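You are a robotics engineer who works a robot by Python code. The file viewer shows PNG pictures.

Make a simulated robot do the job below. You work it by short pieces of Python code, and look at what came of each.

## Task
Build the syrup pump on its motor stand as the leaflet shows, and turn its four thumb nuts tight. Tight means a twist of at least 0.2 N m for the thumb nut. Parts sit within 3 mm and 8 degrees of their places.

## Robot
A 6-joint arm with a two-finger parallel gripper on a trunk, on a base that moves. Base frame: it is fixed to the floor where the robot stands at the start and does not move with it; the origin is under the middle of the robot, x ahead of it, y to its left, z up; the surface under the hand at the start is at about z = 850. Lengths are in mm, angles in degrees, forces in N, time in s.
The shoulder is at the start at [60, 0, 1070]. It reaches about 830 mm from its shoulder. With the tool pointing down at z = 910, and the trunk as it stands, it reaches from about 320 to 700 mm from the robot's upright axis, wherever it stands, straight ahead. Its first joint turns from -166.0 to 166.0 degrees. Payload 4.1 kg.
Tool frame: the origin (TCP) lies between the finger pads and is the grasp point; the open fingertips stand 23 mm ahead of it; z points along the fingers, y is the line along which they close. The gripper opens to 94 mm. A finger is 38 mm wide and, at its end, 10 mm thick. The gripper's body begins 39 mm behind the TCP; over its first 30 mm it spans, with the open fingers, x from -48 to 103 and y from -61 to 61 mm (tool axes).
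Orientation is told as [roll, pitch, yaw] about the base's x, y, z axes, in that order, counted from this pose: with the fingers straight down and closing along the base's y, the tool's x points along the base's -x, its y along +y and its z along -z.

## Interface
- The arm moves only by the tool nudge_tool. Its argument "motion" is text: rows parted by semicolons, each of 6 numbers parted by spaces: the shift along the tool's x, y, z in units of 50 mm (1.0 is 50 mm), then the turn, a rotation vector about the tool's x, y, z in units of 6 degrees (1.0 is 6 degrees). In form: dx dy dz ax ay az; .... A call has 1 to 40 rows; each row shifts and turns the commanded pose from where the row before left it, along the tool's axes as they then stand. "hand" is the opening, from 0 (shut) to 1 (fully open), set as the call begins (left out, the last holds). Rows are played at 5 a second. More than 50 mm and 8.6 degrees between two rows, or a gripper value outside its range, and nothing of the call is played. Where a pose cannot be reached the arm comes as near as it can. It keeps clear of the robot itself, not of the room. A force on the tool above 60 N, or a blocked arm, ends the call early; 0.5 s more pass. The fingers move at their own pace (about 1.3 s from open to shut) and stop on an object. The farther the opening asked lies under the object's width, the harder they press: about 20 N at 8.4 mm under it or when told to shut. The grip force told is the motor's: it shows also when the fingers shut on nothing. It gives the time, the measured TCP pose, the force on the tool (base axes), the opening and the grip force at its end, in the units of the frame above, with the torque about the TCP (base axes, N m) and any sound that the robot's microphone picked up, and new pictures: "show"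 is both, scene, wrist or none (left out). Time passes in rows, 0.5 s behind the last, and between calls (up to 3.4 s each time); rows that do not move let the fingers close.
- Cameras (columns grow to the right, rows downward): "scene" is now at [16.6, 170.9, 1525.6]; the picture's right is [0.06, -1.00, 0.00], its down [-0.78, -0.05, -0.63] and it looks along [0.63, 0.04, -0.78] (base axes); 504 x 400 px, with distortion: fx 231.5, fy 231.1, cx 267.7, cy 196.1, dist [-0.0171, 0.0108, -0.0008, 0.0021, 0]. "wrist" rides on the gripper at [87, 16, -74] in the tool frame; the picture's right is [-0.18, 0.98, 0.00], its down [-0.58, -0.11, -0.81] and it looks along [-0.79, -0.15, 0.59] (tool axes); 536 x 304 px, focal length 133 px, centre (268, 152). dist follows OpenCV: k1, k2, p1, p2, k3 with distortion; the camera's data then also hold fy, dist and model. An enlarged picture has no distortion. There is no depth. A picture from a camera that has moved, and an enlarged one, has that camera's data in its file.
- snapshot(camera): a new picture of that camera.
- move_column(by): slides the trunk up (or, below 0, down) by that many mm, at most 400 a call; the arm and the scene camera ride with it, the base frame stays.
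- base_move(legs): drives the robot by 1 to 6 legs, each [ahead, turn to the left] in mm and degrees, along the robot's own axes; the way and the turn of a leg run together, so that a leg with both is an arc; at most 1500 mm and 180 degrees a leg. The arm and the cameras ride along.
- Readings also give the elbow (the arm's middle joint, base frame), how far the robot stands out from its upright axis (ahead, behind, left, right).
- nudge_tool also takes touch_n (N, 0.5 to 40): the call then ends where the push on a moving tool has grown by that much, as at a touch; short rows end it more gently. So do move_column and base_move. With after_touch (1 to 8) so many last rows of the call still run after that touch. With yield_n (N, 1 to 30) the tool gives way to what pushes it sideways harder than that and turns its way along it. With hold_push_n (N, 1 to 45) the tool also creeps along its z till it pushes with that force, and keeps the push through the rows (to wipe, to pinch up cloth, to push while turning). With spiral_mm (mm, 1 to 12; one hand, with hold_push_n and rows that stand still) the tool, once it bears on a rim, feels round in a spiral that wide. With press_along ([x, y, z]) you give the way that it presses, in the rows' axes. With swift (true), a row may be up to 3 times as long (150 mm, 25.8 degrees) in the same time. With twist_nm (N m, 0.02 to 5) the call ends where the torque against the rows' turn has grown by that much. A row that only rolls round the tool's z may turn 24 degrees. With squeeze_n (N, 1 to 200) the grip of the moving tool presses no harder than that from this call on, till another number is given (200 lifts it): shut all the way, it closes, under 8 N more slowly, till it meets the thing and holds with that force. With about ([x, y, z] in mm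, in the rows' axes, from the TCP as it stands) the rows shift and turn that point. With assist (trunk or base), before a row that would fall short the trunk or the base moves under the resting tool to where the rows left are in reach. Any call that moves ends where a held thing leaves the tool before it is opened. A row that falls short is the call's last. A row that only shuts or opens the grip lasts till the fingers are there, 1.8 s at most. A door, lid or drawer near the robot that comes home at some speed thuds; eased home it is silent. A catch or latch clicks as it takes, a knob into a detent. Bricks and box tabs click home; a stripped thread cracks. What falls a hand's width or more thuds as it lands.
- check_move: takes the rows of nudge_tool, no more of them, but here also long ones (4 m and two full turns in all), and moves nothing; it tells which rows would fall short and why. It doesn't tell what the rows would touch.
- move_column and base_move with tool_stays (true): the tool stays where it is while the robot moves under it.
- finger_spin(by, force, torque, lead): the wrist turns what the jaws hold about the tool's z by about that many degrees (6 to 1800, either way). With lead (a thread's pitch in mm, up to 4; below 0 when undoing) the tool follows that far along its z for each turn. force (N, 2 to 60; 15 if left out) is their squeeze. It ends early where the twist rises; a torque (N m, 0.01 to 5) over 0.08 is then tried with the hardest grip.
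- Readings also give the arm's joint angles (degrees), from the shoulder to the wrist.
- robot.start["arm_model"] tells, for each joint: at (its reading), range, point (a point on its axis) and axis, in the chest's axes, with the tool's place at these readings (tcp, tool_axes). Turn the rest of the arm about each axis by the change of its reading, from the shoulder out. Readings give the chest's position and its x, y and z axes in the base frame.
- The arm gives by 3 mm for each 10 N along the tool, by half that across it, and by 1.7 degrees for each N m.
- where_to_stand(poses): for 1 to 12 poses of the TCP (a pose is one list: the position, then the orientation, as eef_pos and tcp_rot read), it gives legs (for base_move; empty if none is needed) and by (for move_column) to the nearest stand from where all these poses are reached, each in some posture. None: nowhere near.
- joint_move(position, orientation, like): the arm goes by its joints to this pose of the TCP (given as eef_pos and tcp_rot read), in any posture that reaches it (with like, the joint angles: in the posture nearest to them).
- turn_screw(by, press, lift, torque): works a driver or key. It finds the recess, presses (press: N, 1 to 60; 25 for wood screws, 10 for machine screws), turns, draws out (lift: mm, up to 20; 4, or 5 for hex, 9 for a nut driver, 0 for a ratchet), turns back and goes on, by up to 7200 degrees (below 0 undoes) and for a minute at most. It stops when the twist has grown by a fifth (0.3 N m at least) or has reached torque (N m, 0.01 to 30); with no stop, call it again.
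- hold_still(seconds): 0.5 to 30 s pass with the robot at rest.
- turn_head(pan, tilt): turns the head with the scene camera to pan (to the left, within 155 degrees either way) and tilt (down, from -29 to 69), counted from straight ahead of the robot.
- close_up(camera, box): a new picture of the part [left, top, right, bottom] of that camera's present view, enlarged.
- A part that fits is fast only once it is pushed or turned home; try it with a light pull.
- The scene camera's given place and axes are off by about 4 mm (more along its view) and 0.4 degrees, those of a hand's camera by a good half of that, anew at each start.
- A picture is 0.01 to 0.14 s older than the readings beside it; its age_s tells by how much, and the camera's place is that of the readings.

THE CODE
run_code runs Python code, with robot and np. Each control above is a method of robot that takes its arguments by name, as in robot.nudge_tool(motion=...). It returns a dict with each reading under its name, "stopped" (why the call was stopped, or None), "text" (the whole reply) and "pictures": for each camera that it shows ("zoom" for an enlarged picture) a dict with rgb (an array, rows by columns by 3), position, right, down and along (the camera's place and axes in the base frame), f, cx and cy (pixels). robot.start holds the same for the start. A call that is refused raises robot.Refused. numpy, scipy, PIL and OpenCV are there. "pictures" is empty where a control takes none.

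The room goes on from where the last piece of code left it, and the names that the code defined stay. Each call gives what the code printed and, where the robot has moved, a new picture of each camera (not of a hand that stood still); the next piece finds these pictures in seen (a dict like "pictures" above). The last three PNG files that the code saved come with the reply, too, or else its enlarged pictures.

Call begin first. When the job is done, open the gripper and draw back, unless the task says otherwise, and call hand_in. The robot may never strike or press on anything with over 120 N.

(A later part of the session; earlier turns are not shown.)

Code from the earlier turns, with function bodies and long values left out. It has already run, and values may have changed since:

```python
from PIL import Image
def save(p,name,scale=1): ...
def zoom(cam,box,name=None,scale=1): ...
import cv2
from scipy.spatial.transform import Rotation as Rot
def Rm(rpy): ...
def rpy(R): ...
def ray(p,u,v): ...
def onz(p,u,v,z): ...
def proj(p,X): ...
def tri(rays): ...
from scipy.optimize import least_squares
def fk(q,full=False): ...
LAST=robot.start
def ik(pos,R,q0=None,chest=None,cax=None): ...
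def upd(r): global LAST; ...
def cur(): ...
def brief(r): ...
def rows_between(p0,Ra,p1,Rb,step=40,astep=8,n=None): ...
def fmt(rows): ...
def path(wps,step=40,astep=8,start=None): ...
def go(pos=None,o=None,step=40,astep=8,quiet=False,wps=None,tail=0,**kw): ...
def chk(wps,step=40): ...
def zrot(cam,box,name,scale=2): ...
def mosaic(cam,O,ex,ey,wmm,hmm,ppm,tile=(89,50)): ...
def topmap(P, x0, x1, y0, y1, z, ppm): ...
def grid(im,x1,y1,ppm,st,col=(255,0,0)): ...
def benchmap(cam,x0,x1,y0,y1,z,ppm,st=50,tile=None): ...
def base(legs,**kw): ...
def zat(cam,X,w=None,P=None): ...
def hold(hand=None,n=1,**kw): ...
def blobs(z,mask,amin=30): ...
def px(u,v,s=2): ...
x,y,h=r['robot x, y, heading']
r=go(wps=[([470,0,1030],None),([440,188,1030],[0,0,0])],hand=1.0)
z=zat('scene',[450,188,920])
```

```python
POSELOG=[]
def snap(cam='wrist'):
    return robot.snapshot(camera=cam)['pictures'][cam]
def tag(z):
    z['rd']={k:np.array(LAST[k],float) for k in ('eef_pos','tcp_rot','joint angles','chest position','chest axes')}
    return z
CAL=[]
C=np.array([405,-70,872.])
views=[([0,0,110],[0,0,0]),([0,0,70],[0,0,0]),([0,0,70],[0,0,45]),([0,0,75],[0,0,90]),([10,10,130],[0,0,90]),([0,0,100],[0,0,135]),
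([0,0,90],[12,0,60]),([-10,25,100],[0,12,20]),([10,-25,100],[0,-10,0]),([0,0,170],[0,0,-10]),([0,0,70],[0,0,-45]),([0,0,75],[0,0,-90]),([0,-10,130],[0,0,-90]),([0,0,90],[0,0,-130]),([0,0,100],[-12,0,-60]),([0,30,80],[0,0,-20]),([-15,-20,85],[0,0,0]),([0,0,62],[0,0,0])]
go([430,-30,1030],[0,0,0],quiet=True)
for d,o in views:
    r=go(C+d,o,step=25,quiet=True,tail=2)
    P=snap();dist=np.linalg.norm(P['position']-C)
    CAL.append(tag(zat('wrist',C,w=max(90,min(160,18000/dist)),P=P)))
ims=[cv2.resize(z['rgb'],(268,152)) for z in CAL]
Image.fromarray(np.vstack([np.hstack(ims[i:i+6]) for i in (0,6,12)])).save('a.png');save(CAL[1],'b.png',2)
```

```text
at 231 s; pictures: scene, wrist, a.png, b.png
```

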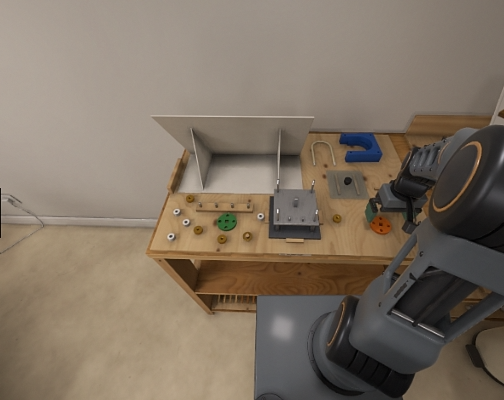

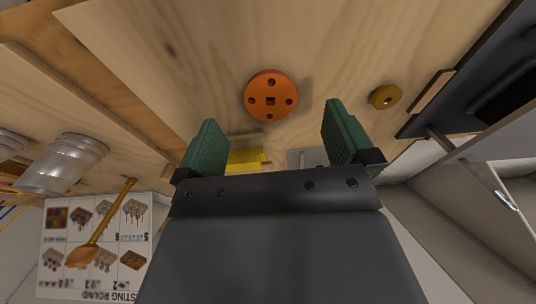

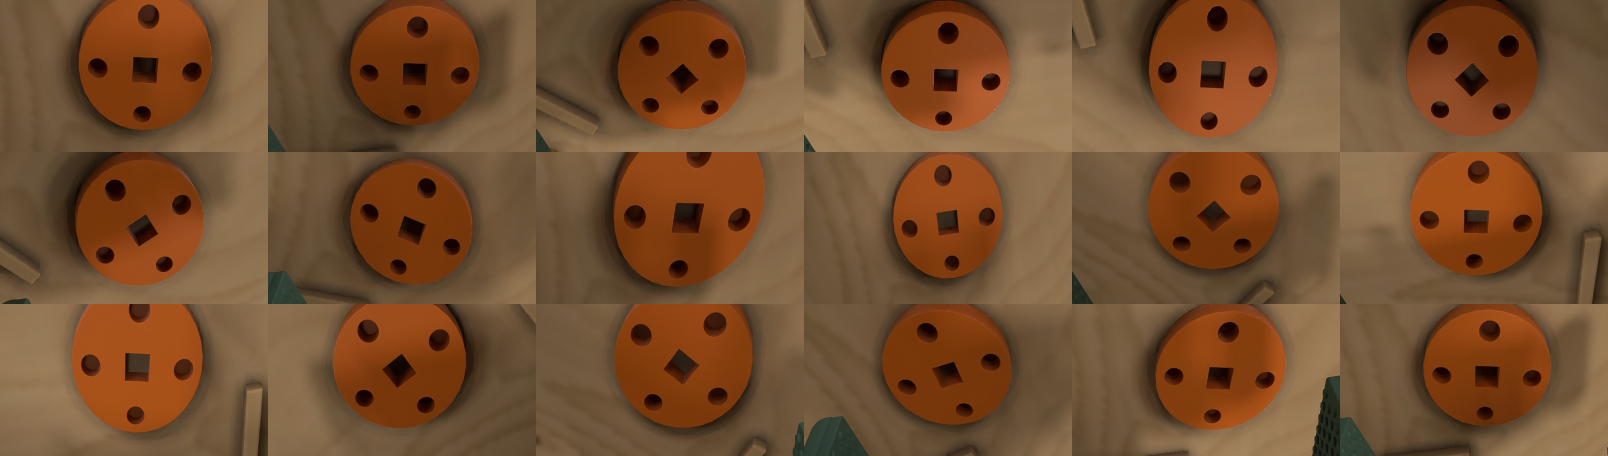

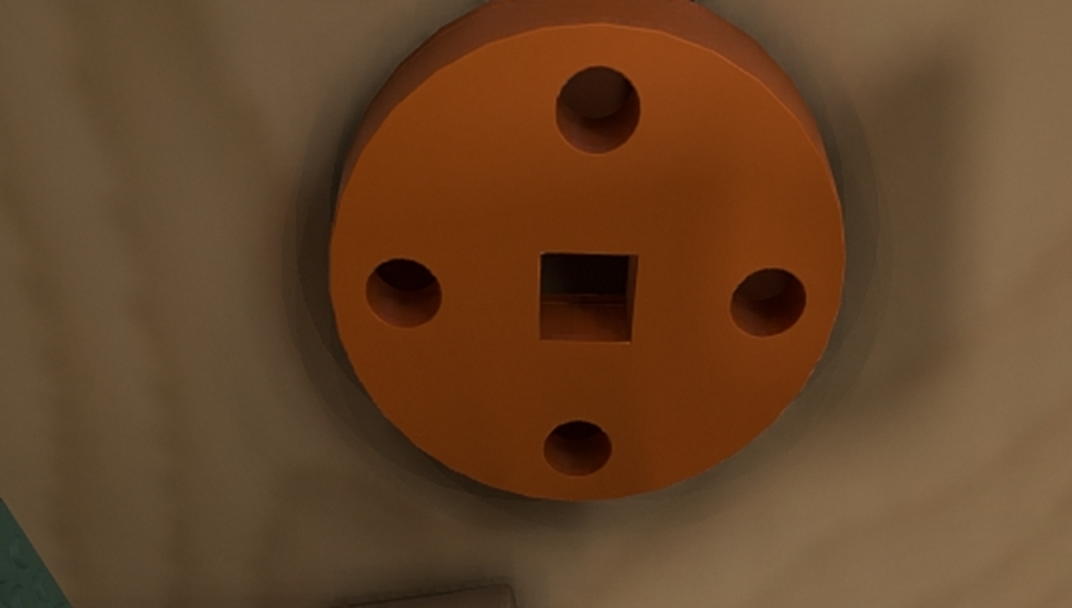

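```python
from scipy.ndimage import map_coordinates, gaussian_filter
def camR(z):
    A=np.array([z['right'],z['down'],z['along']],float).T;U,_,V=np.linalg.svd(A);return U@V
def pj(z,X,o=None,A=None):
    o=z['o'] if o is None else o;A=z['A'] if A is None else A
    c=(X-o)@A
    return np.stack([z['cx']+z['f']*c[...,0]/c[...,2],z['cy']+z['f']*c[...,1]/c[...,2]],-1)
def circ(c,r,n=40,a0=0,a1=360):
    a=np.radians(a0+(np.arange(n)+.5)/n*(a1-a0))
    return np.array(c,float)+r*np.stack([np.cos(a),np.sin(a),0*a],1),np.stack([-np.sin(a),np.cos(a),0*a],1)
def seg(a,b,n=10,m=.12):
    a=np.array(a,float);b=np.array(b,float);t=np.linspace(m,1-m,n)[:,None]
    return a+t*(b-a),np.tile((b-a)/np.linalg.norm(b-a),(n,1))
def cat(L): return np.vstack([l[0] for l in L]),np.vstack([l[1] for l in L])
def Rz(a): a=np.radians(a);return np.array([[np.cos(a),-np.sin(a),0],[np.sin(a),np.cos(a),0],[0,0,1]])
def edges(z,X,T,rng,o=None,A=None,thr=1.5,sig=.8):
    if 'sm' not in z: z['sm']=[gaussian_filter(np.sqrt(z['rgb'][...,c].astype(float))*12,sig) for c in range(3)]
    p=pj(z,X,o,A);t=pj(z,X+T*.05,o,A)-p;t/=np.linalg.norm(t,axis=1)[:,None];n=np.stack([t[:,1],-t[:,0]],1)
    s=np.arange(-rng-1,rng+1.01,.5);g=0
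    prof=np.zeros((3,len(X),len(s)))
    for k in (-1.5,0,1.5):
        q=p[:,None]+s[None,:,None]*n[:,None]+k*t[:,None]
        for c in range(3): prof[c]+=map_coordinates(z['sm'][c],[q[...,1],q[...,0]],order=1,mode='nearest')/3
    g=np.linalg.norm(prof[...,2:]-prof[...,:-2],axis=0);s=s[1:-1]
    i=np.argmax(g[:,1:-1]*np.exp(-.5*(s[1:-1]/(rng*1.2))**2),1)+1;k=np.arange(len(X))
    a,b,c=g[k,i-1],g[k,i],g[k,i+1];d=np.clip(.5*(a-c)/np.minimum(a-2*b+c,-1e-6),-1,1)
    H,Wd=z['rgb'].shape[:2]
    ok=(b>thr)&(b>=a)&(b>=c)&(p[:,0]>3)&(p[:,0]<Wd-4)&(p[:,1]>3)&(p[:,1]<H-4)
    return p+n*(s[i]+d*.5)[:,None],n,ok
def disc(x,y,zt,ang,R=29,rh=4.3,rc=21,s=6,outer=True):
    c=np.array([x,y,zt]);Q=Rz(ang);L=[]
    if outer:L.append(circ(c,R,60))
    for k in range(4):
        Qk=Q@Rz(90*k);L.append(circ(c+Qk@[rc,0,0],rh,20));L.append(seg(c+Qk@[s,-s,0],c+Qk@[s,s,0],8))
    return cat(L)
def draw(z,X,s=2,col=(0,255,0),im=None,o=None,A=None,gain=1.0):
    if im is None: im=np.clip(cv2.resize(z['rgb'],None,fx=s,fy=s,interpolation=cv2.INTER_CUBIC)*gain,0,255).astype(np.uint8)
    for u,v in (pj(z,np.atleast_2d(X),o,A)+.5)*s-.5:
        if abs(u)<5000 and abs(v)<5000: cv2.circle(im,(int(round(u*8)),int(round(v*8))),8,col,-1,cv2.LINE_AA,3)
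    return im
# per view pose of the disc in the reported camera frame
for z in CAL: z['o']=np.array(z['position'],float);z['A']=camR(z)
def fit(views,model,p0,free,rngs=(10,6,3,2),thr=1.5,fs=.5):
    p=np.array(p0,float)
    for rng in rngs:
        E=[edges(z,*model(p,z),rng,thr=thr) for z in views]
        def f(x):
            q=p.copy();q[free]=x
            return np.concatenate([((pj(z,model(q,z)[0])-e[0])*e[1]).sum(1)[e[2]] for z,e in zip(views,E)])
        s=least_squares(f,p[free],loss='cauchy',f_scale=max(fs,rng/4));p[free]=s.x
    res=f(s.x)
    return p,(round(float(np.median(abs(res))),2),int((abs(res)<1).sum()),sum(len(e[2]) for e in E))
dm=lambda p,z:disc(*p)
for z in CAL:
    rgb=z['rgb'].astype(float);m=(rgb[...,0]>rgb[...,1]*1.8)&(rgb[...,0]>60)
    p0=[405,-70,872,-11,29,4.3,21,5.8]
    best=None
    for dx in (-3,0,3):
        for dy in (-3,0,3):
            p,q=fit([z],dm,[p0[0]+dx,p0[1]+dy]+p0[2:],[0,1,3],rngs=(12,6))
            if best is None or q[1]>best[1][1]:best=(p,q)
    p,q=fit([z],dm,best[0],[0,1,3,4,5,6,7],rngs=(5,3,2));z['p']=p;print(p,q)
Image.fromarray(draw(CAL[1],dm(CAL[1]['p'],0)[0])).save('a.png')
```

```text
[402.9  -64.79 872.   -12.92  29.67   4.35  21.28   5.53] (0.19, 137, 172)
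[404.66 -64.42 872.   -12.78  29.79   4.35  21.35   5.52] (0.18, 144, 172)
[403.58 -65.08 872.   -12.7   29.79   4.35  21.4    5.55] (0.2, 146, 172)
[401.87 -66.96 872.   -12.74  29.77   4.36  21.37   5.57] (0.15, 155, 172)
[401.95 -69.41 872.   -12.79  29.53   4.33  21.15   5.55] (0.13, 142, 172)
[404.36 -67.88 872.   -12.79  29.56   4.34  21.21   5.54] (0.17, 149, 172)
[403.43 -65.64 872.   -12.78  29.57   4.34  21.23   5.55] (0.13, 155, 172)
[404.64 -65.31 872.   -12.81  29.52   4.3   21.23   5.51] (0.17, 144, 172)
[402.68 -65.04 872.    -8.14  29.15   4.33  21.39   5.4 ] (0.28, 46, 172)
[404.57 -64.35 872.   -12.83  29.61   4.36  21.23   5.55] (0.1, 153, 172)
[404.52 -63.71 872.   -12.79  29.56   4.33  21.19   5.52] (0.11, 146, 172)
[406.28 -67.63 872.   -12.81  29.8    4.38  21.39   5.59] (0.15, 148, 172)
[407.65 -64.81 872.   -12.8   29.43   4.35  21.13   5.55] (0.09, 135, 172)
[407.79 -66.89 872.   -12.87  29.47   4.34  21.19   5.51] (0.15, 135, 172)
[406.9  -63.43 872.   -12.89  29.64   4.35  21.26   5.55] (0.14, 144, 172)
[404.95 -64.72 872.   -12.9   29.56   4.32  21.29   5.52] (0.14, 148, 172)
[405.5  -63.7  872.   -12.78  29.81   4.36  21.4    5.57] (0.18, 146, 172)
[404.59 -64.54 872.   -12.81  29.75   4.33  21.35   5.53] (0.18, 146, 172)
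at 231 s; pictures: a.png
```

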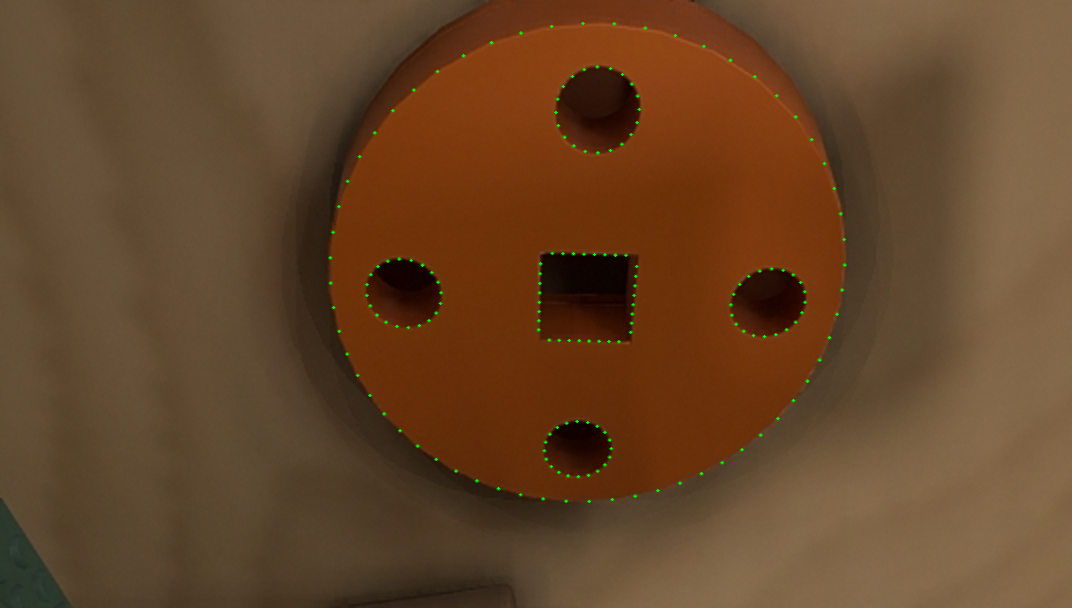

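```python
V=[z for i,z in enumerate(CAL) if i!=8]
def fkw(rd):
    P,R=fk(rd['joint angles']);C=np.array(rd['chest axes']).T
    return np.array(rd['chest position'])+C@P,C@R
offs=np.array([Rm(z['rd']['tcp_rot']).T@(z['o']-z['rd']['eef_pos']) for z in CAL]);print('cam off',offs.mean(0),offs.std(0))
An=Rot.from_matrix([Rm(z['rd']['tcp_rot']).T@z['A'] for z in CAL]);ANOM=An.mean().as_matrix();print('rot scatter',np.degrees((An*An.mean().inv()).as_rotvec()).std(0))
ONOM=offs.mean(0)
fo=np.array([fkw(z['rd'])[0]-z['rd']['eef_pos'] for z in CAL]);print('fk off',fo.mean(0),fo.std(0))
fr=np.degrees(Rot.from_matrix([fkw(z['rd'])[1]@Rm(z['rd']['tcp_rot']).T for z in CAL]).as_rotvec());print('fk rot',fr.mean(0),fr.std(0))
for z in V:
    z['E']=edges(z,*disc(*z['p']),2);z['Rt']=z['A']@ANOM.T
    z['t1']=z['rd']['eef_pos'];z['t2']=z['o']-z['Rt']@ONOM;z['t3']=fkw(z['rd'])[0]-fo.mean(0)
def unpack(x): return x[:3],Rot.from_rotvec(np.radians(x[3:6])).as_matrix(),x[6:14],x[14:].reshape(-1,6)
def f(x):
    oc,dR,dp,pv=unpack(x);X=disc(*dp)[0];out=[]
    for z,v in zip(V,pv):
        t=(z['t1']+z['t2'])/2+v[:3];R=Rot.from_rotvec(np.radians(v[3:])).as_matrix()@z['Rt']
        e=z['E'];rr=((pj(z,X,t+R@oc,R@dR@ANOM)-e[0])*e[1]).sum(1)[e[2]]
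        rr=rr/np.sqrt(1+(rr/.5)**2)
        out+=[rr/.4,v[:3]/.45,v[3:]/.04]
    return np.concatenate(out)
x0=np.r_[ONOM,0,0,0,404.7,-66.5,872,-12.8,29.6,4.34,21.25,5.53,np.concatenate([np.r_[404.7-z['p'][0],-66.5-z['p'][1],0,0,0,0] for z in V])]
s=least_squares(f,x0);oc,dR,dp,pv=unpack(s.x)
cov=np.linalg.inv(s.jac.T@s.jac);print('cam',s.x[:6],'+-',np.sqrt(np.diag(cov))[:6]);print('disc',dp,'+-',np.sqrt(np.diag(cov))[6:14])
tt=np.array([(z['t1']+z['t2'])/2 for z in V])+pv[:,:3]
for k in ('t1','t2','t3'): print(k,(np.array([z[k] for z in V])-tt).std(0))
print(pv)
```

```text
cam off [ 87.62  16.74 -74.11] [1.23 1.12 0.79]
rot scatter [0.07 0.09 0.1 ]
fk off [-0.44 -0.3   0.07] [0.56 0.62 0.6 ]
fk rot [0.   0.02 0.01] [0.07 0.1  0.1 ]
cam [ 86.37  14.03 -69.82  -0.12  -0.37   0.18] +- [0.36 0.45 1.4  0.03 0.03 0.29]
disc [405.18 -67.12 870.74 -13.04  29.24   4.29  20.98   5.47] +- [0.13 0.13 1.41 0.29 0.11 0.02 0.08 0.02]
t1 [0.62 0.58 0.44]
t2 [0.67 0.67 0.63]
t3 [0.39 0.38 0.3 ]
[[ 0.11 -0.21 -0.24 -0.   -0.    0.03]
 [ 0.03  0.26  0.28  0.01 -0.   -0.01]
 [-0.28  0.01 -0.27  0.01  0.02 -0.02]
 [ 0.44 -0.02 -0.04  0.    0.01 -0.02]
 [ 0.64  0.84 -0.19  0.02 -0.01 -0.02]
 [-0.29 -0.47  0.02  0.01  0.02 -0.01]
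 [-0.18 -0.91  0.26 -0.    0.    0.01]
 [-0.12  0.01  0.59  0.   -0.01  0.01]
 [-0.3   0.43 -0.58  0.01  0.02 -0.  ]
 [ 0.9  -0.57  0.36  0.01  0.01 -0.01]
 [ 0.69  0.32 -0.67  0.01  0.02 -0.  ]
 [-0.93 -0.11  0.53  0.    0.02 -0.01]
 [-0.29  0.1   0.39  0.01  0.01  0.02]
 [-0.03 -0.49 -0.13 -0.    0.01  0.01]
 [-0.41  0.42  0.16  0.01  0.02  0.03]
 [-0.1   0.31 -0.43  0.01 -0.   -0.02]
 [ 0.14  0.07 -0.02  0.01 -0.01  0.  ]]
at 231 s; pictures: none, as the robot has not moved
```

```python
print(np.array([z['rd']['chest position'] for z in CAL]).T, CAL[0]['rd']['chest axes'],CAL[5]['rd']['chest axes'])
for z,v in zip(V,pv):
    t=(z['t1']+z['t2'])/2+v[:3];z['o0']=z['o'];z['A0']=z['A'];z['o']=t+z['Rt']@oc;z['A']=z['Rt']@dR@ANOM
def facing(z,c):
    d=z['o']-np.array(c);return np.degrees(np.arctan2(d[1],d[0]))
def bm(p,z):
    a=facing(z,dp[:3]);return circ([dp[0],dp[1],p[0]],dp[4],40,a-60,a+60)
for z in V: print(fit([z],bm,[dp[2]-10],[0],rngs=(8,4,2)),end=' ')
p,q=fit(V,bm,[dp[2]-10],[0],rngs=(8,4,2));print('\n',p,q,dp[2]-p[0])
Image.fromarray(draw(V[9],bm(p,V[9])[0])).save('a.png')
```

```text
[[  34.6   34.5   34.6   34.6   34.6   34.6   34.6   34.6   34.7   34.4   34.5   34.6   34.7   34.6   34.6   34.6   34.5   34.5]
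 [  94.3   94.4   94.2   94.2   94.3   94.2   94.3   94.2   94.1   94.4   94.3   94.2   94.2   94.2   94.2   94.2   94.3   94.2]
 [1009.  1009.  1009.  1009.  1009.  1009.  1009.  1009.  1009.  1009.  1009.  1009.  1009.  1009.  1009.  1009.  1009.  1009. ]] [[ 1.    0.01  0.  ]
 [-0.01  1.   -0.  ]
 [-0.    0.    1.  ]] [[ 1.    0.01  0.  ]
 [-0.01  1.    0.  ]
 [-0.    0.    1.  ]]
(array([860.61]), (0.18, 12, 40)) (array([861.1]), (0.18, 20, 40)) (array([861.]), (0.16, 23, 40)) (array([860.67]), (0.32, 30, 40)) (array([859.56]), (0.41, 11, 40)) (array([860.27]), (0.26, 21, 40)) (array([860.78]), (0.16, 26, 40)) (array([860.6]), (0.14, 31, 40)) (array([861.09]), (0.18, 21, 40)) (array([860.91]), (0.08, 13, 40)) (array([860.93]), (0.22, 16, 40)) (array([871.33]), (0.14, 11, 40)) (array([860.64]), (0.3, 10, 40)) (array([860.68]), (0.1, 6, 40)) (array([860.9]), (0.13, 20, 40)) (array([860.89]), (0.16, 21, 40)) (array([861.09]), (0.15, 20, 40)) 
 [860.84] (0.32, 286, 680) 9.90135459458918
at 231 s; pictures: a.png
```

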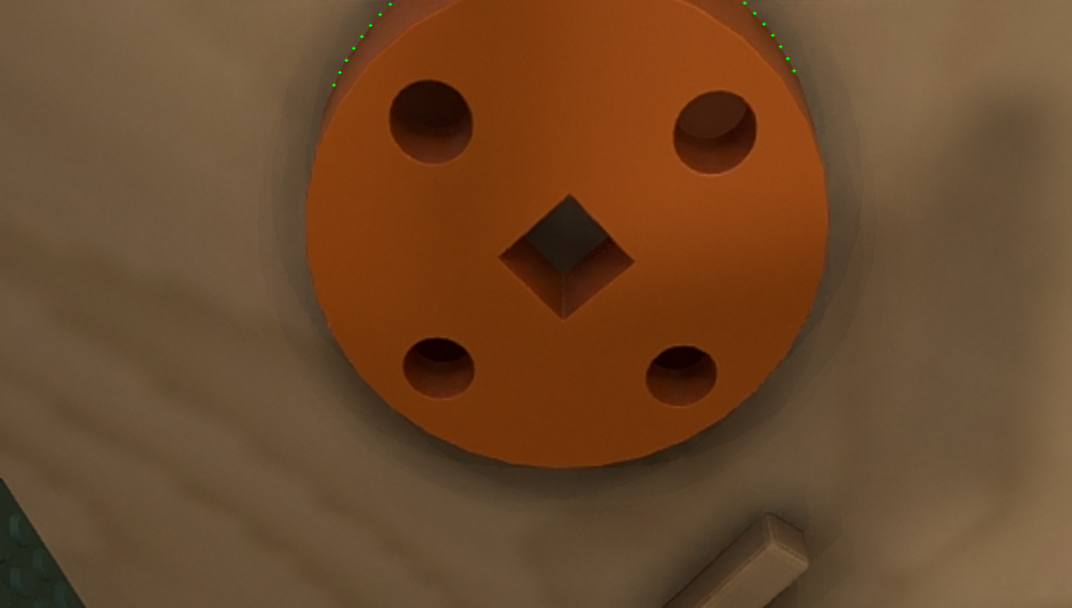

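```python
TZ=862.0
OC=oc+[0,0,-(TZ-860.84)];AC=dR@ANOM
FKL=[(z['rd']['eef_pos'],(z['t1']+z['t2'])/2-fkw(z['rd'])[0]) for z in V]
_est={}
def est(P=None):
    """best TCP pose from eef_pos, camera place and joint angles"""
    key=(LAST['time'],tuple(LAST['eef_pos']))
    if key in _est: return _est[key]
    P=P or snap();R=camR(P)@ANOM.T
    t12=(np.array(LAST['eef_pos'])+np.array(P['position'])-R@ONOM)/2;t3=fkw(LAST)[0]
    if not FKL or np.linalg.norm(FKL[-1][0]-np.array(LAST['eef_pos']))>0.25: FKL.append((np.array(LAST['eef_pos']),t12-t3))
    w=np.array([np.exp(-np.sum((a-t12)**2)/2/120**2)+.02 for a,b in FKL]);b=(np.array([b for a,b in FKL])*w[:,None]).sum(0)/w.sum()
    t=.33*t12+.67*(t3+b);_est[key]=(t,R);return t,R
def cur(): t,R=est();return t.copy(),R.copy()
def cal(z):
    t,R=est();z['t']=t;z['Rt']=R;z['o']=t+R@OC;z['A']=R@AC;return z
def wz(X,w=89.4,mm=None):
    P=snap();cal(P);X=np.array(X,float)
    if mm: w=float(np.clip(mm*P['f']/((X-P['o'])@P['A'][:,2]),89.4,536))
    H,Wd=P['rgb'].shape[:2];h=w*H/Wd;u,v=pj(P,X)
    l=int(round(np.clip(u-w/2,0,Wd-w)));t=int(round(np.clip(v-h/2,0,H-h)))
    return cal(zoom('wrist',[l,t,min(Wd,l+int(round(w))),min(H,t+int(round(h)))]))
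def sz(X,w=84):
    z=zat('scene',X,w);z['o']=np.array(z['position'],float)+SCO;z['A']=camR(z);return z
SCO=np.zeros(3)
def rayz(z,u,v,s=1):
    u=(u+.5)/s-.5;v=(v+.5)/s-.5
    d=z['A']@[(u-z['cx'])/z['f'],(v-z['cy'])/z['f'],1];return z['o'],d/np.linalg.norm(d)
def pz(z,u,v,h,s=1):
    o,d=rayz(z,u,v,s);return o+d*(h-o[2])/d[2]
SV=[]
go([420,-40,1030],[0,0,0],quiet=True)
for p,o in [([440,188,1035],[0,0,0]),([425,188,1015],[0,0,0]),([445,188,1030],[0,0,90]),([445,190,1030],[0,0,45]),([445,190,1030],[0,0,-45]),([445,188,1030],[0,0,-90])]:
    go(p,o,quiet=True,tail=2,step=30)
    SV.append(dict(all=wz([445,188,915],w=200),shaft=wz([450,188,925]),studs=[wz([445+a,188+b,940]) for a,b in [(-50,-50),(-50,50),(50,50),(50,-50)]],pins=wz([395,188,915])))
Image.fromarray(np.vstack([np.hstack([v['all']['rgb'] for v in SV[i:i+3]]) for i in (0,3)])).save('a.png')
Image.fromarray(np.vstack([np.hstack([v['shaft']['rgb'] for v in SV[i:i+3]]) for i in (0,3)])).save('b.png')
```

```text
at 244 s; pictures: scene, wrist, a.png, b.png
```

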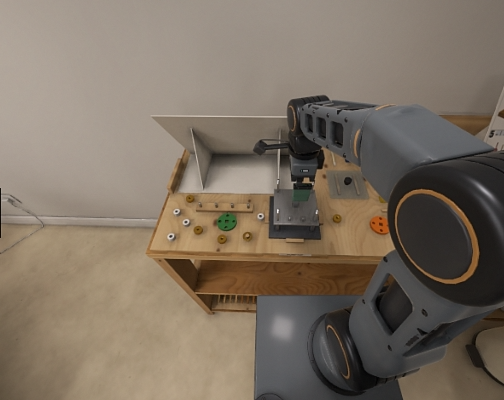

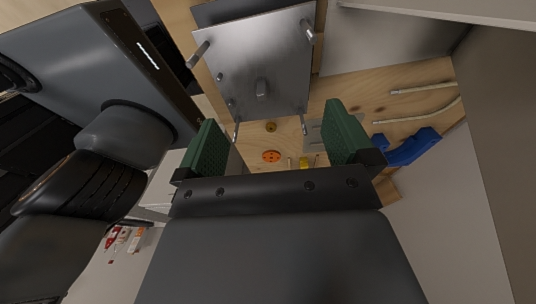

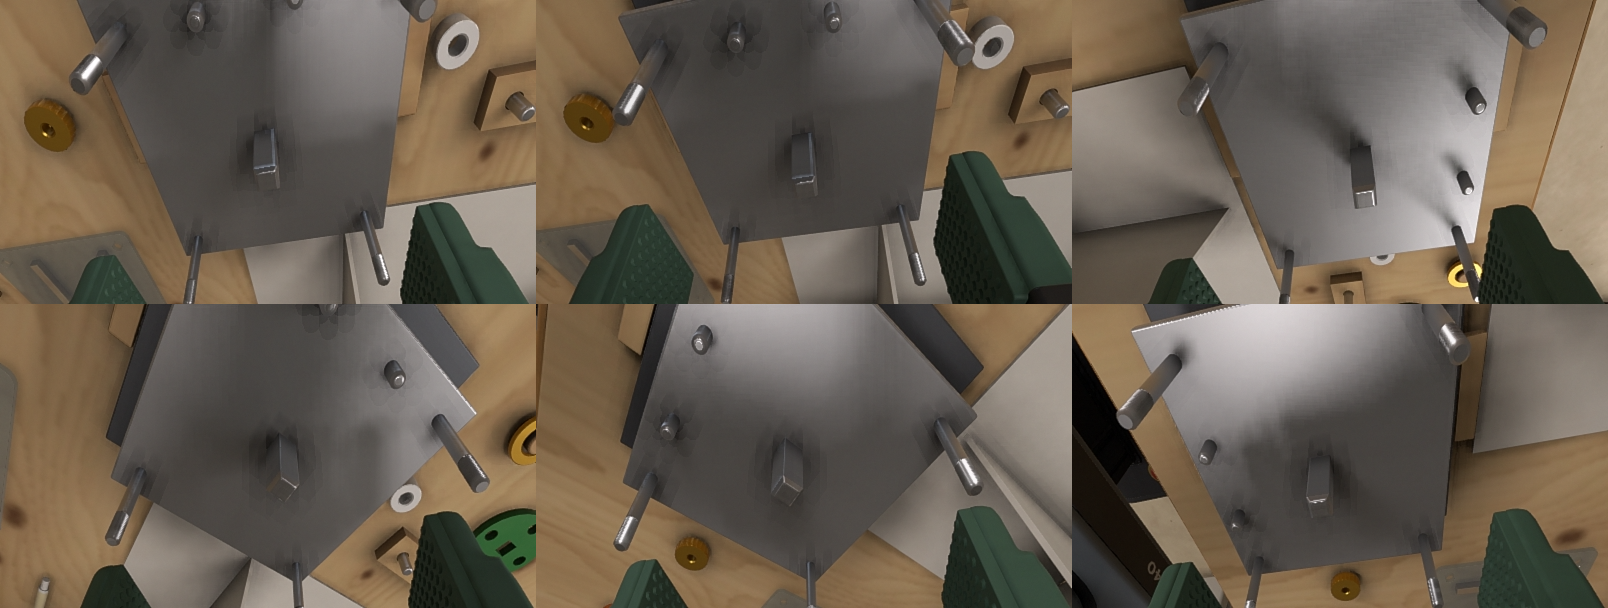

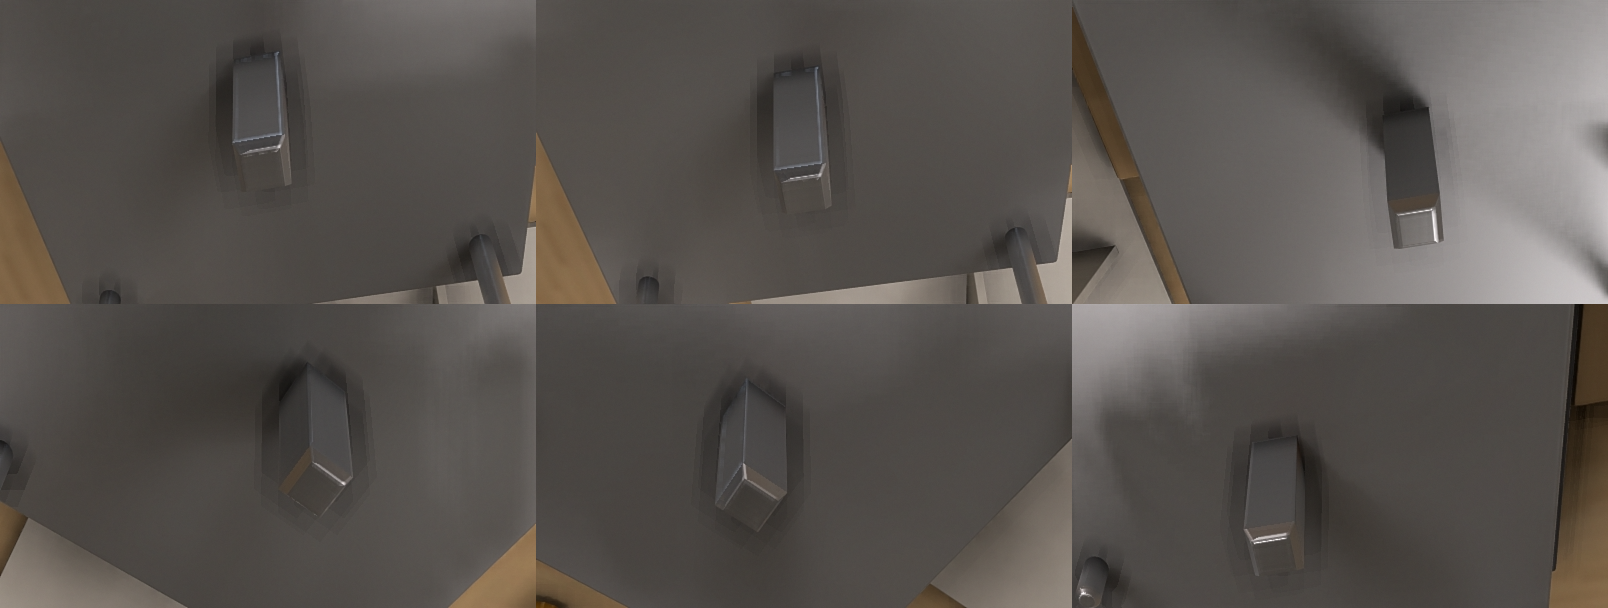

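```python
A_=[v['all'] for v in SV];B_=[v['shaft'] for v in SV]
c1=tri([rayz(A_[0],187,255),rayz(A_[1],188,244),rayz(A_[2],110,18)]);c2=tri([rayz(A_[0],385,227),rayz(A_[1],383,219),rayz(A_[2],206,268)])
c3=tri([rayz(A_[2],402,243),rayz(A_[5],61,24)]);c4=tri([rayz(A_[1],83,16),rayz(A_[5],168,271)])
print(c1,c2,c3,c4,sep='\n')
print('stud -x-y top',tri([rayz(A_[0],80,85),rayz(A_[1],87,117),rayz(A_[2],462,36),rayz(A_[3],481,180),rayz(A_[4],85,240)]))
print('stud +x+y top',tri([rayz(A_[0],385,281),rayz(A_[1],385,281),rayz(A_[4],437,184),rayz(A_[5],388,52)]))
print('peg -y top',tri([rayz(A_[0],194,20),rayz(A_[1],200,43),rayz(A_[2],408,107),rayz(A_[3],398,77)]))
print('shaft top',tri([rayz(B_[2],344,229),rayz(B_[3],315,190),rayz(B_[4],215,200)]))
```

```text
(array([494.21, 126.16, 922.84]), [0.46, 0.29, 0.67])
(array([497.93, 249.74, 921.49]), [0.9, 0.56, 0.89])
(array([375.2 , 252.03, 921.69]), [1.25, 1.25])
(array([370.1 , 132.53, 927.35]), [1.16, 1.16])
stud -x-y top (array([ 380.87,  161.92, 1014.17]), [7.0, 11.9, 34.83, 37.5, 11.64])
stud +x+y top (array([485.91, 237.64, 977.8 ]), [0.5, 0.17, 0.36, 0.82])
peg -y top (array([382.62, 178.38, 956.16]), [3.84, 4.91, 15.37, 19.66])
shaft top (array([435.38, 189.04, 959.67]), [0.45, 0.46, 0.11])
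at 244 s; pictures: none, as the robot has not moved
```

```python
def cyl(z,c,r,z0,z1,n=8,m=.1):
    c=np.array([c[0],c[1],0.]);d=z['o']-c;d[2]=0;D=np.linalg.norm(d);d/=D;e=np.array([-d[1],d[0],0]);k=r/D
    return cat([seg(c+r*(k*d+sg*np.sqrt(1-k*k)*e)+[0,0,z0],c+r*(k*d+sg*np.sqrt(1-k*k)*e)+[0,0,z1],n,m) for sg in (1,-1)])
def arc(z,c,r,far,n=8,half=70):
    a=facing(z,c)+(180 if far else 0);return circ(c,r,n,a-half,a+half)
SQ=[(1,1),(-1,1),(-1,-1),(1,-1)]
def standm(p,z,parts='psgh'):
    x,y,zp,ang,hx,hy,dx,dy,rs,zs,gx,gy,rg,zg,sx,sy,sa,sh,zt=p;Q=Rz(ang);c=np.array([x,y,zp]);L=[]
    if 'p' in parts:
        for k in range(4):
            a=c+Q@[SQ[k][0]*hx,SQ[k][1]*hy,0];b=c+Q@[SQ[k-1][0]*hx,SQ[k-1][1]*hy,0];L.append(seg(a,b,24,.03))
    if 's' in parts:
        for a,b in SQ:
            s=c+Q@[a*dx,b*dy,0];L.append(cyl(z,s,rs,zp,zs-3,12));L.append(arc(z,s,rs,False,4))
    if 'g' in parts:
        for b in (1,-1):
            s=c+Q@[gx,b*gy,0];L.append(cyl(z,s,rg,zp,zg-2,5));L.append(arc(z,s,rg,False,4))
    if 'h' in parts:
        s=c+Q@[sx,sy,0];Qs=Rz(ang+sa);cs=[s+Qs@[a*sh,b*sh,0] for a,b in SQ]
        far=np.argmax([np.linalg.norm((k-z['o'])[:2]) for k in cs])
        for k in range(4):
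            if k!=far: L.append(seg(cs[k],cs[k]+[0,0,zt-2.5-zp],8))
        kk=np.argsort([np.linalg.norm(((cs[k]+cs[k-1])/2-z['o'])[:2]) for k in range(4)])[0];L.append(seg(cs[kk],cs[kk-1],6))
    return cat(L)
ST=np.array([435,189.5,922,-1.3,61.5,61.5,49.5,49.5,3,978,-49.5,18,3,936,0,0,0,5,960.])
ST,q=fit(A_,lambda p,z:standm(p,z,'p'),ST,[0,1,2,3,4,5],rngs=(10,6,3,2));print(ST,q)
ST,q=fit(A_,lambda p,z:standm(p,z,'ps'),ST,[0,1,2,3,4,5,6,7,8],rngs=(4,3,2));print(ST,q)
Image.fromarray(np.vstack([np.hstack([draw(z,standm(ST,z)[0],1.5) for z in A_[i:i+2]]) for i in (0,2,4)])).save('a.png')
```

```text
[435.24 188.62 921.63  -1.2   62.09  62.04  49.5   49.5    3.   978.   -49.5   18.     3.   936.     0.     0.     0.     5.   960.  ] (0.19, 353, 576)
[435.15 188.55 922.    -1.14  61.95  61.85  50.14  50.1    2.83 978.   -49.5   18.     3.   936.     0.     0.     0.     5.   960.  ] (0.26, 765, 1248)
at 244 s; pictures: a.png
```

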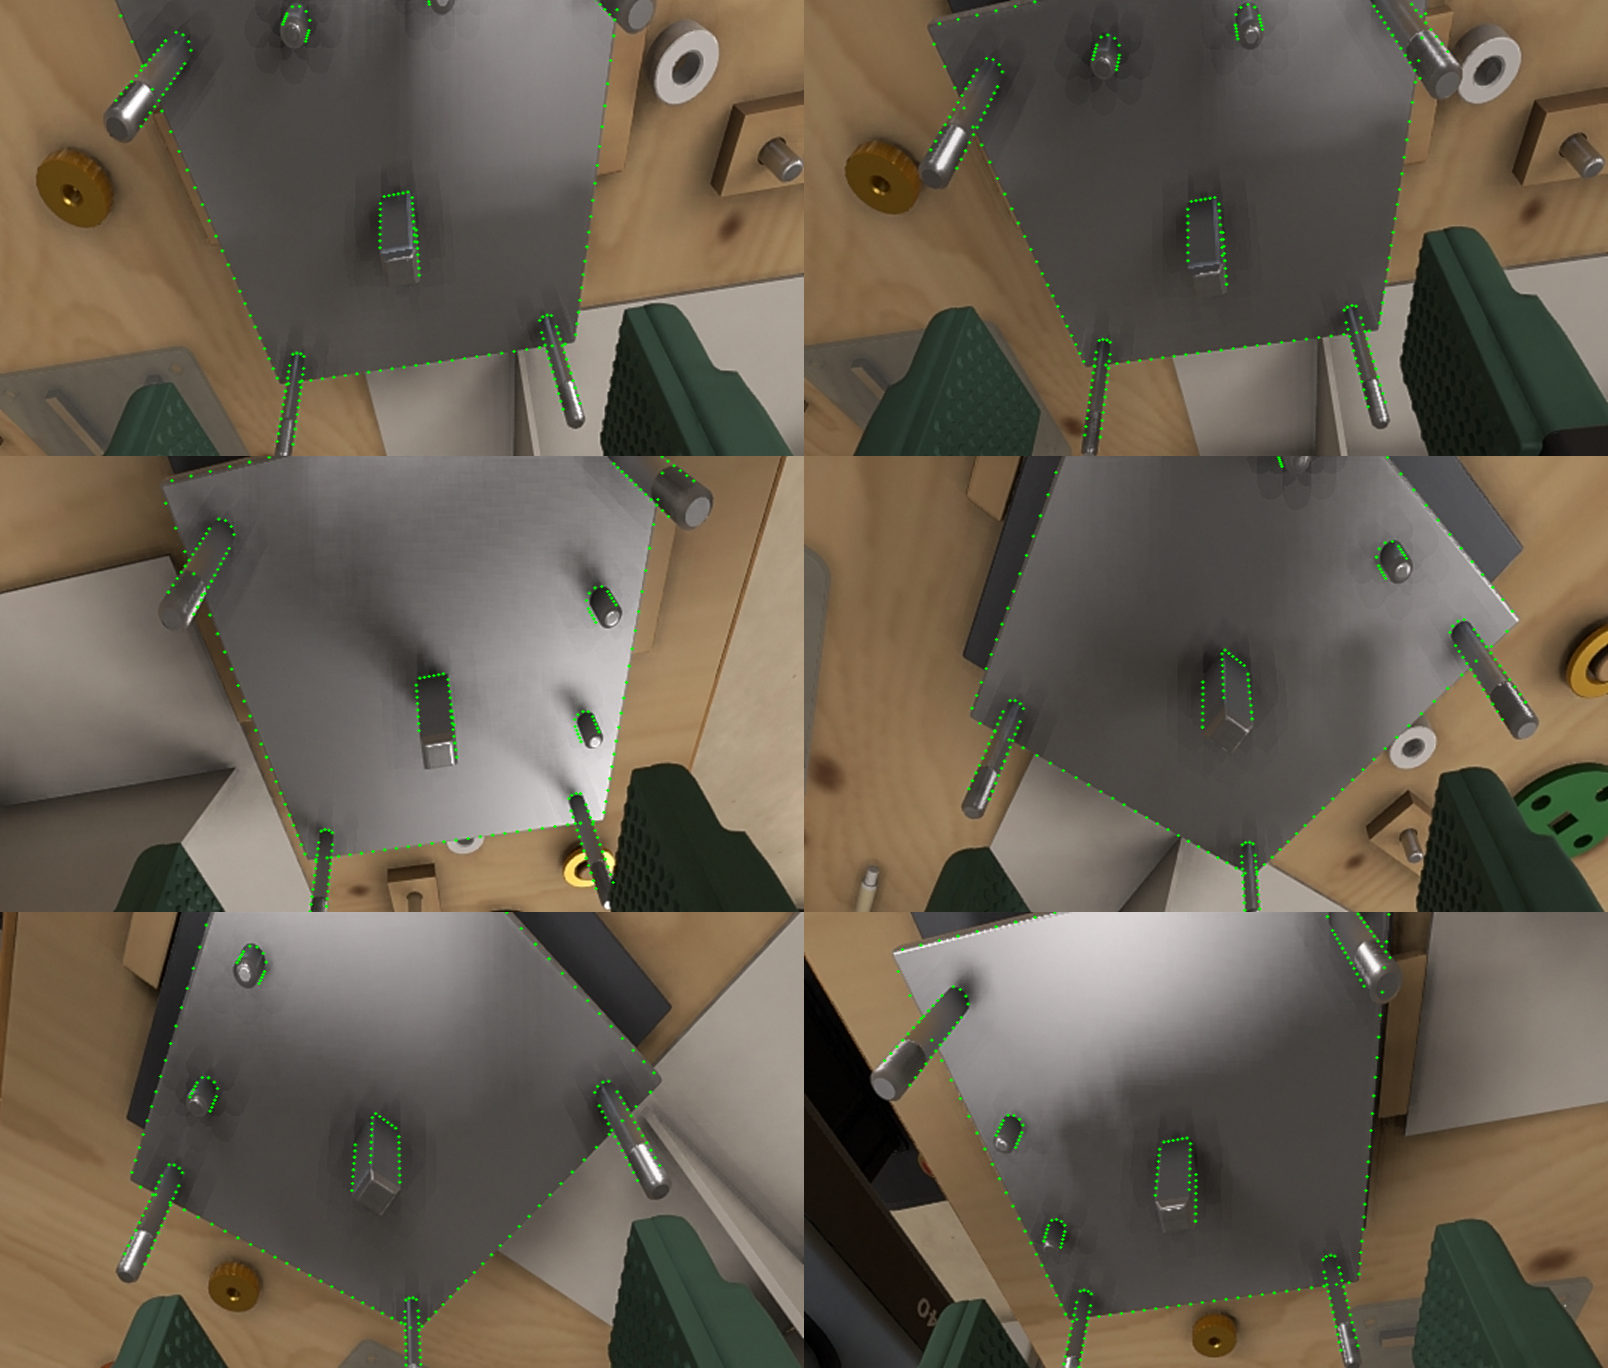

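```python
ST[4:9]=[62,62,50,50,2.9]
def shiftfit(views,model,rngs=(4,3,2),free=[0,1,2],thr=1.5):
    def m(p,z):
        X,T=model(z);return X+p,T
    return fit(views,m,[0,0,0],free,rngs,thr)
for v in SV:
    zs_=[v['all'],v['shaft'],v['pins']]+v['studs']
    d,q=shiftfit(zs_,lambda z:standm(ST,z,'ps'));print(d,q)
    for z in zs_: z['o']=z['o']-d
p,q=fit(B_,lambda p,z:standm(p,z,'h'),ST,[14,15,16,17],rngs=(4,3,2),thr=1.);print(p[14:],q)
p,q=fit([v['pins'] for v in SV],lambda p,z:standm(p,z,'g'),p,[10,11,12],rngs=(4,3,2));print(p[10:14],q)
Image.fromarray(np.vstack([np.hstack([draw(z,standm(p,z)[0],1.5,gain=1.4) for z in B_[i:i+2]]) for i in (0,2,4)])).save('a.png')
print('shaft top',tri([rayz(B_[2],344,229),rayz(B_[3],315,190),rayz(B_[4],215,200)]))
print('peg -y top',tri([rayz(A_[0],194,20),rayz(A_[1],200,43),rayz(A_[2],408,107),rayz(A_[4],162,41)]))
```

```text
[-0.04  0.18  0.08] (0.32, 277, 1456)
[-0.13 -0.05  0.38] (0.38, 292, 1456)
[-0.23 -0.1  -0.06] (0.39, 264, 1456)
[-0.17  0.22  0.18] (0.32, 244, 1456)
[0.1  0.47 0.55] (0.35, 253, 1456)
[0.26 0.11 0.13] (0.38, 255, 1456)
[  0.02   0.01   0.47   4.98 960.  ] (0.27, 124, 180)
[-49.96  18.01   2.96 936.  ] (0.43, 106, 168)
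shaft top (array([435.38, 188.88, 959.79]), [0.15, 0.46, 0.34])
peg -y top (array([384.91, 179.15, 917.95]), [10.72, 10.97, 5.45, 21.68])
at 244 s; pictures: a.png
```

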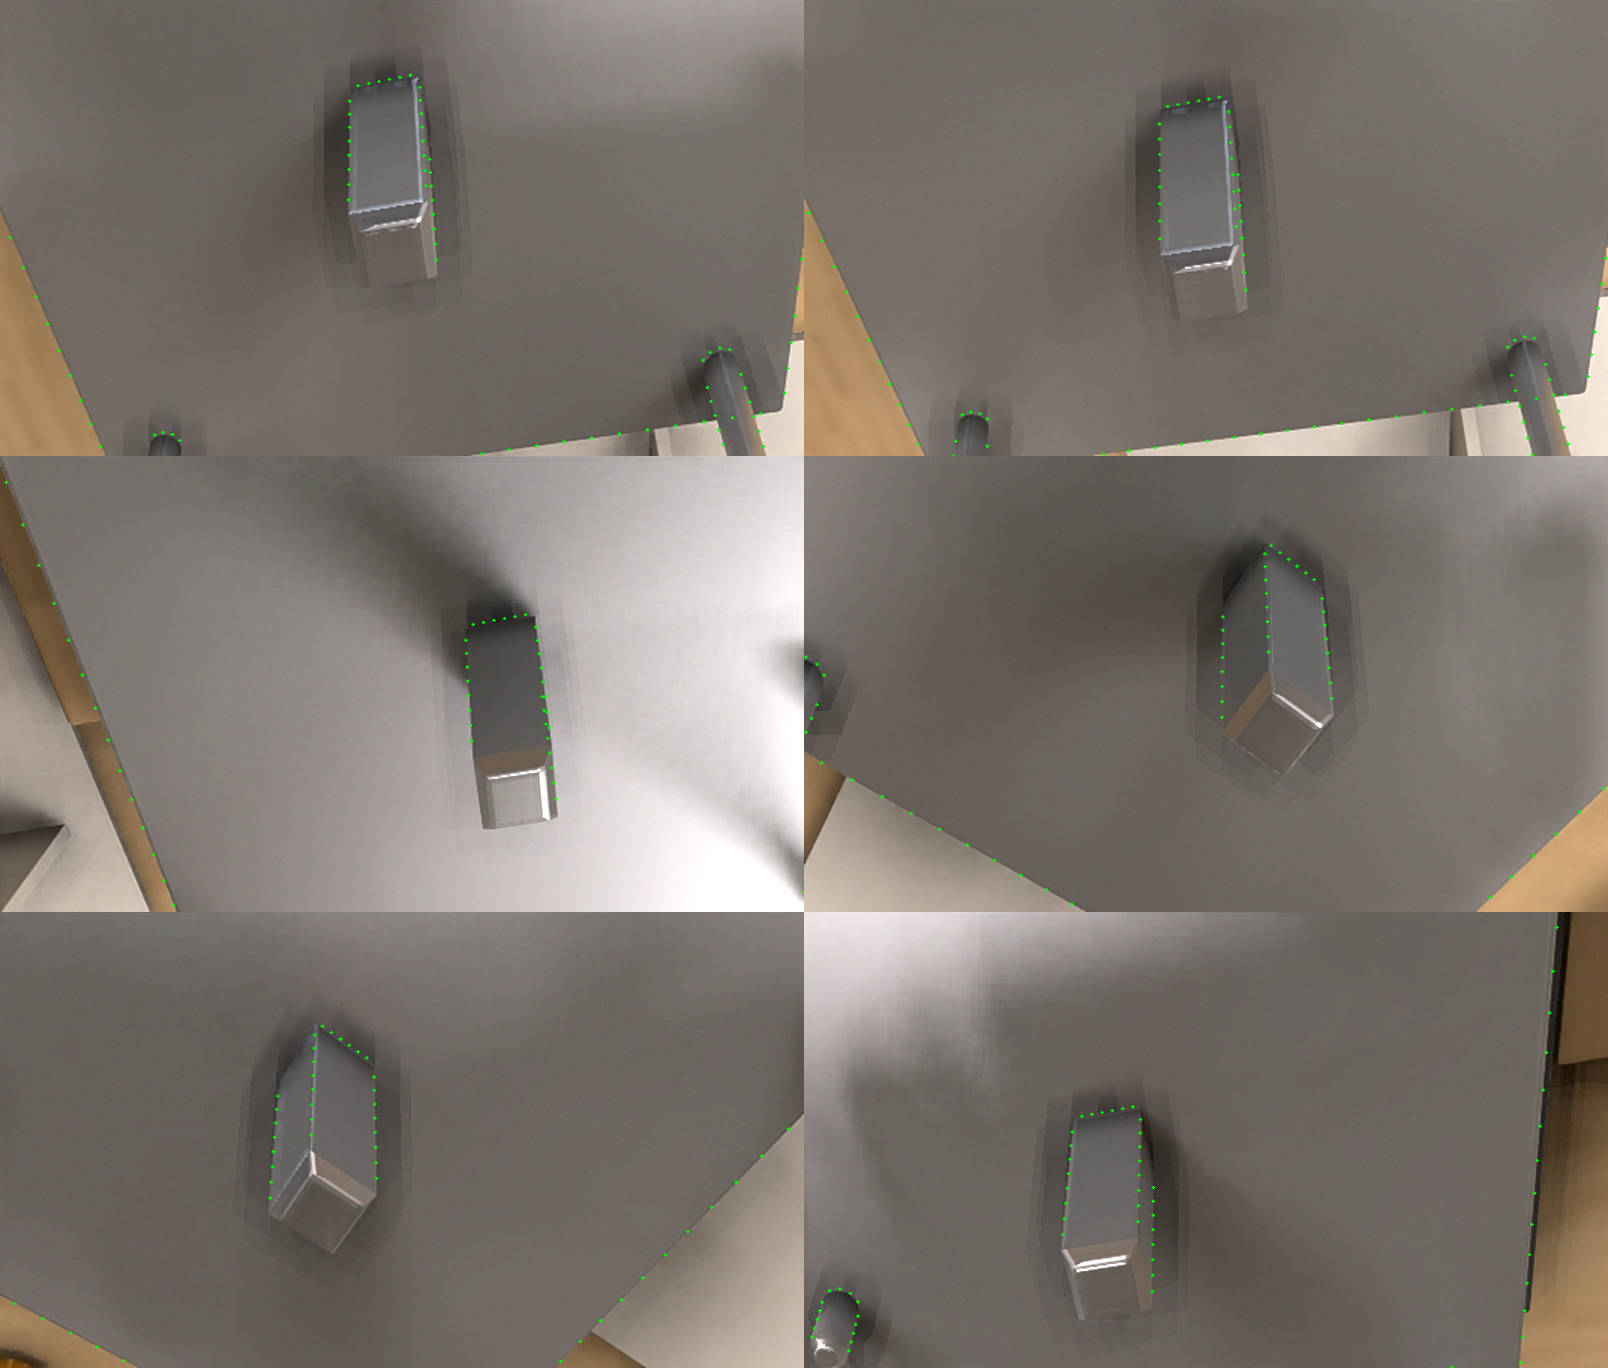

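```python
SC=np.array([435.15,188.55,922.]);SA=-1.15
def goto(p,o,tol=.35,it=4,step=25,quiet=False,**kw):
    p=np.array(p,float);R=Rm(o) if np.ndim(o)==1 else o
    for i in range(it):
        r=go(p,R,step=step,quiet=True,tail=1,**kw);kw={k:v for k,v in kw.items() if k=='touch_n'}
        t,Rt=est();e=t-p;ea=np.degrees(Rot.from_matrix(Rt@R.T).as_rotvec())
        if r['stopped'] or (np.linalg.norm(e[:2])<tol and abs(e[2])<2*tol and np.linalg.norm(ea)<.3):break
    if not quiet: print('at',t,rpy(Rt),'err',e,'tries',i+1,'F',r['wrist_force'],'w',r['gripper_width'])
    return r
go([400,300,1030],[0,0,-40],quiet=True)
goto([362,325,945],[0,0,-60],it=1,hand=0.5);w1=wz([360,325,872])
goto([360,325,935],[0,0,0],it=1);w2=wz([360,325,872]);s1=sz([360,325,872])
Image.fromarray(np.vstack([draw(w1,np.zeros((0,3))),draw(w2,np.zeros((0,3)))])).save('a.png');save(s1,'b.png',2)
```

```text
at [360.58 325.36 944.62] [  0.03   0.36 -59.88] err [-1.42  0.36 -0.38] tries 1 F [-0.4, 0.8, 0.1] w 47.5
at [361.32 323.98 934.94] [-0.12  0.1  -0.  ] err [ 1.32 -1.02 -0.06] tries 1 F [-0.1, 0.0, -0.5] w 47.5
at 249 s; pictures: scene, wrist, a.png, b.png
```

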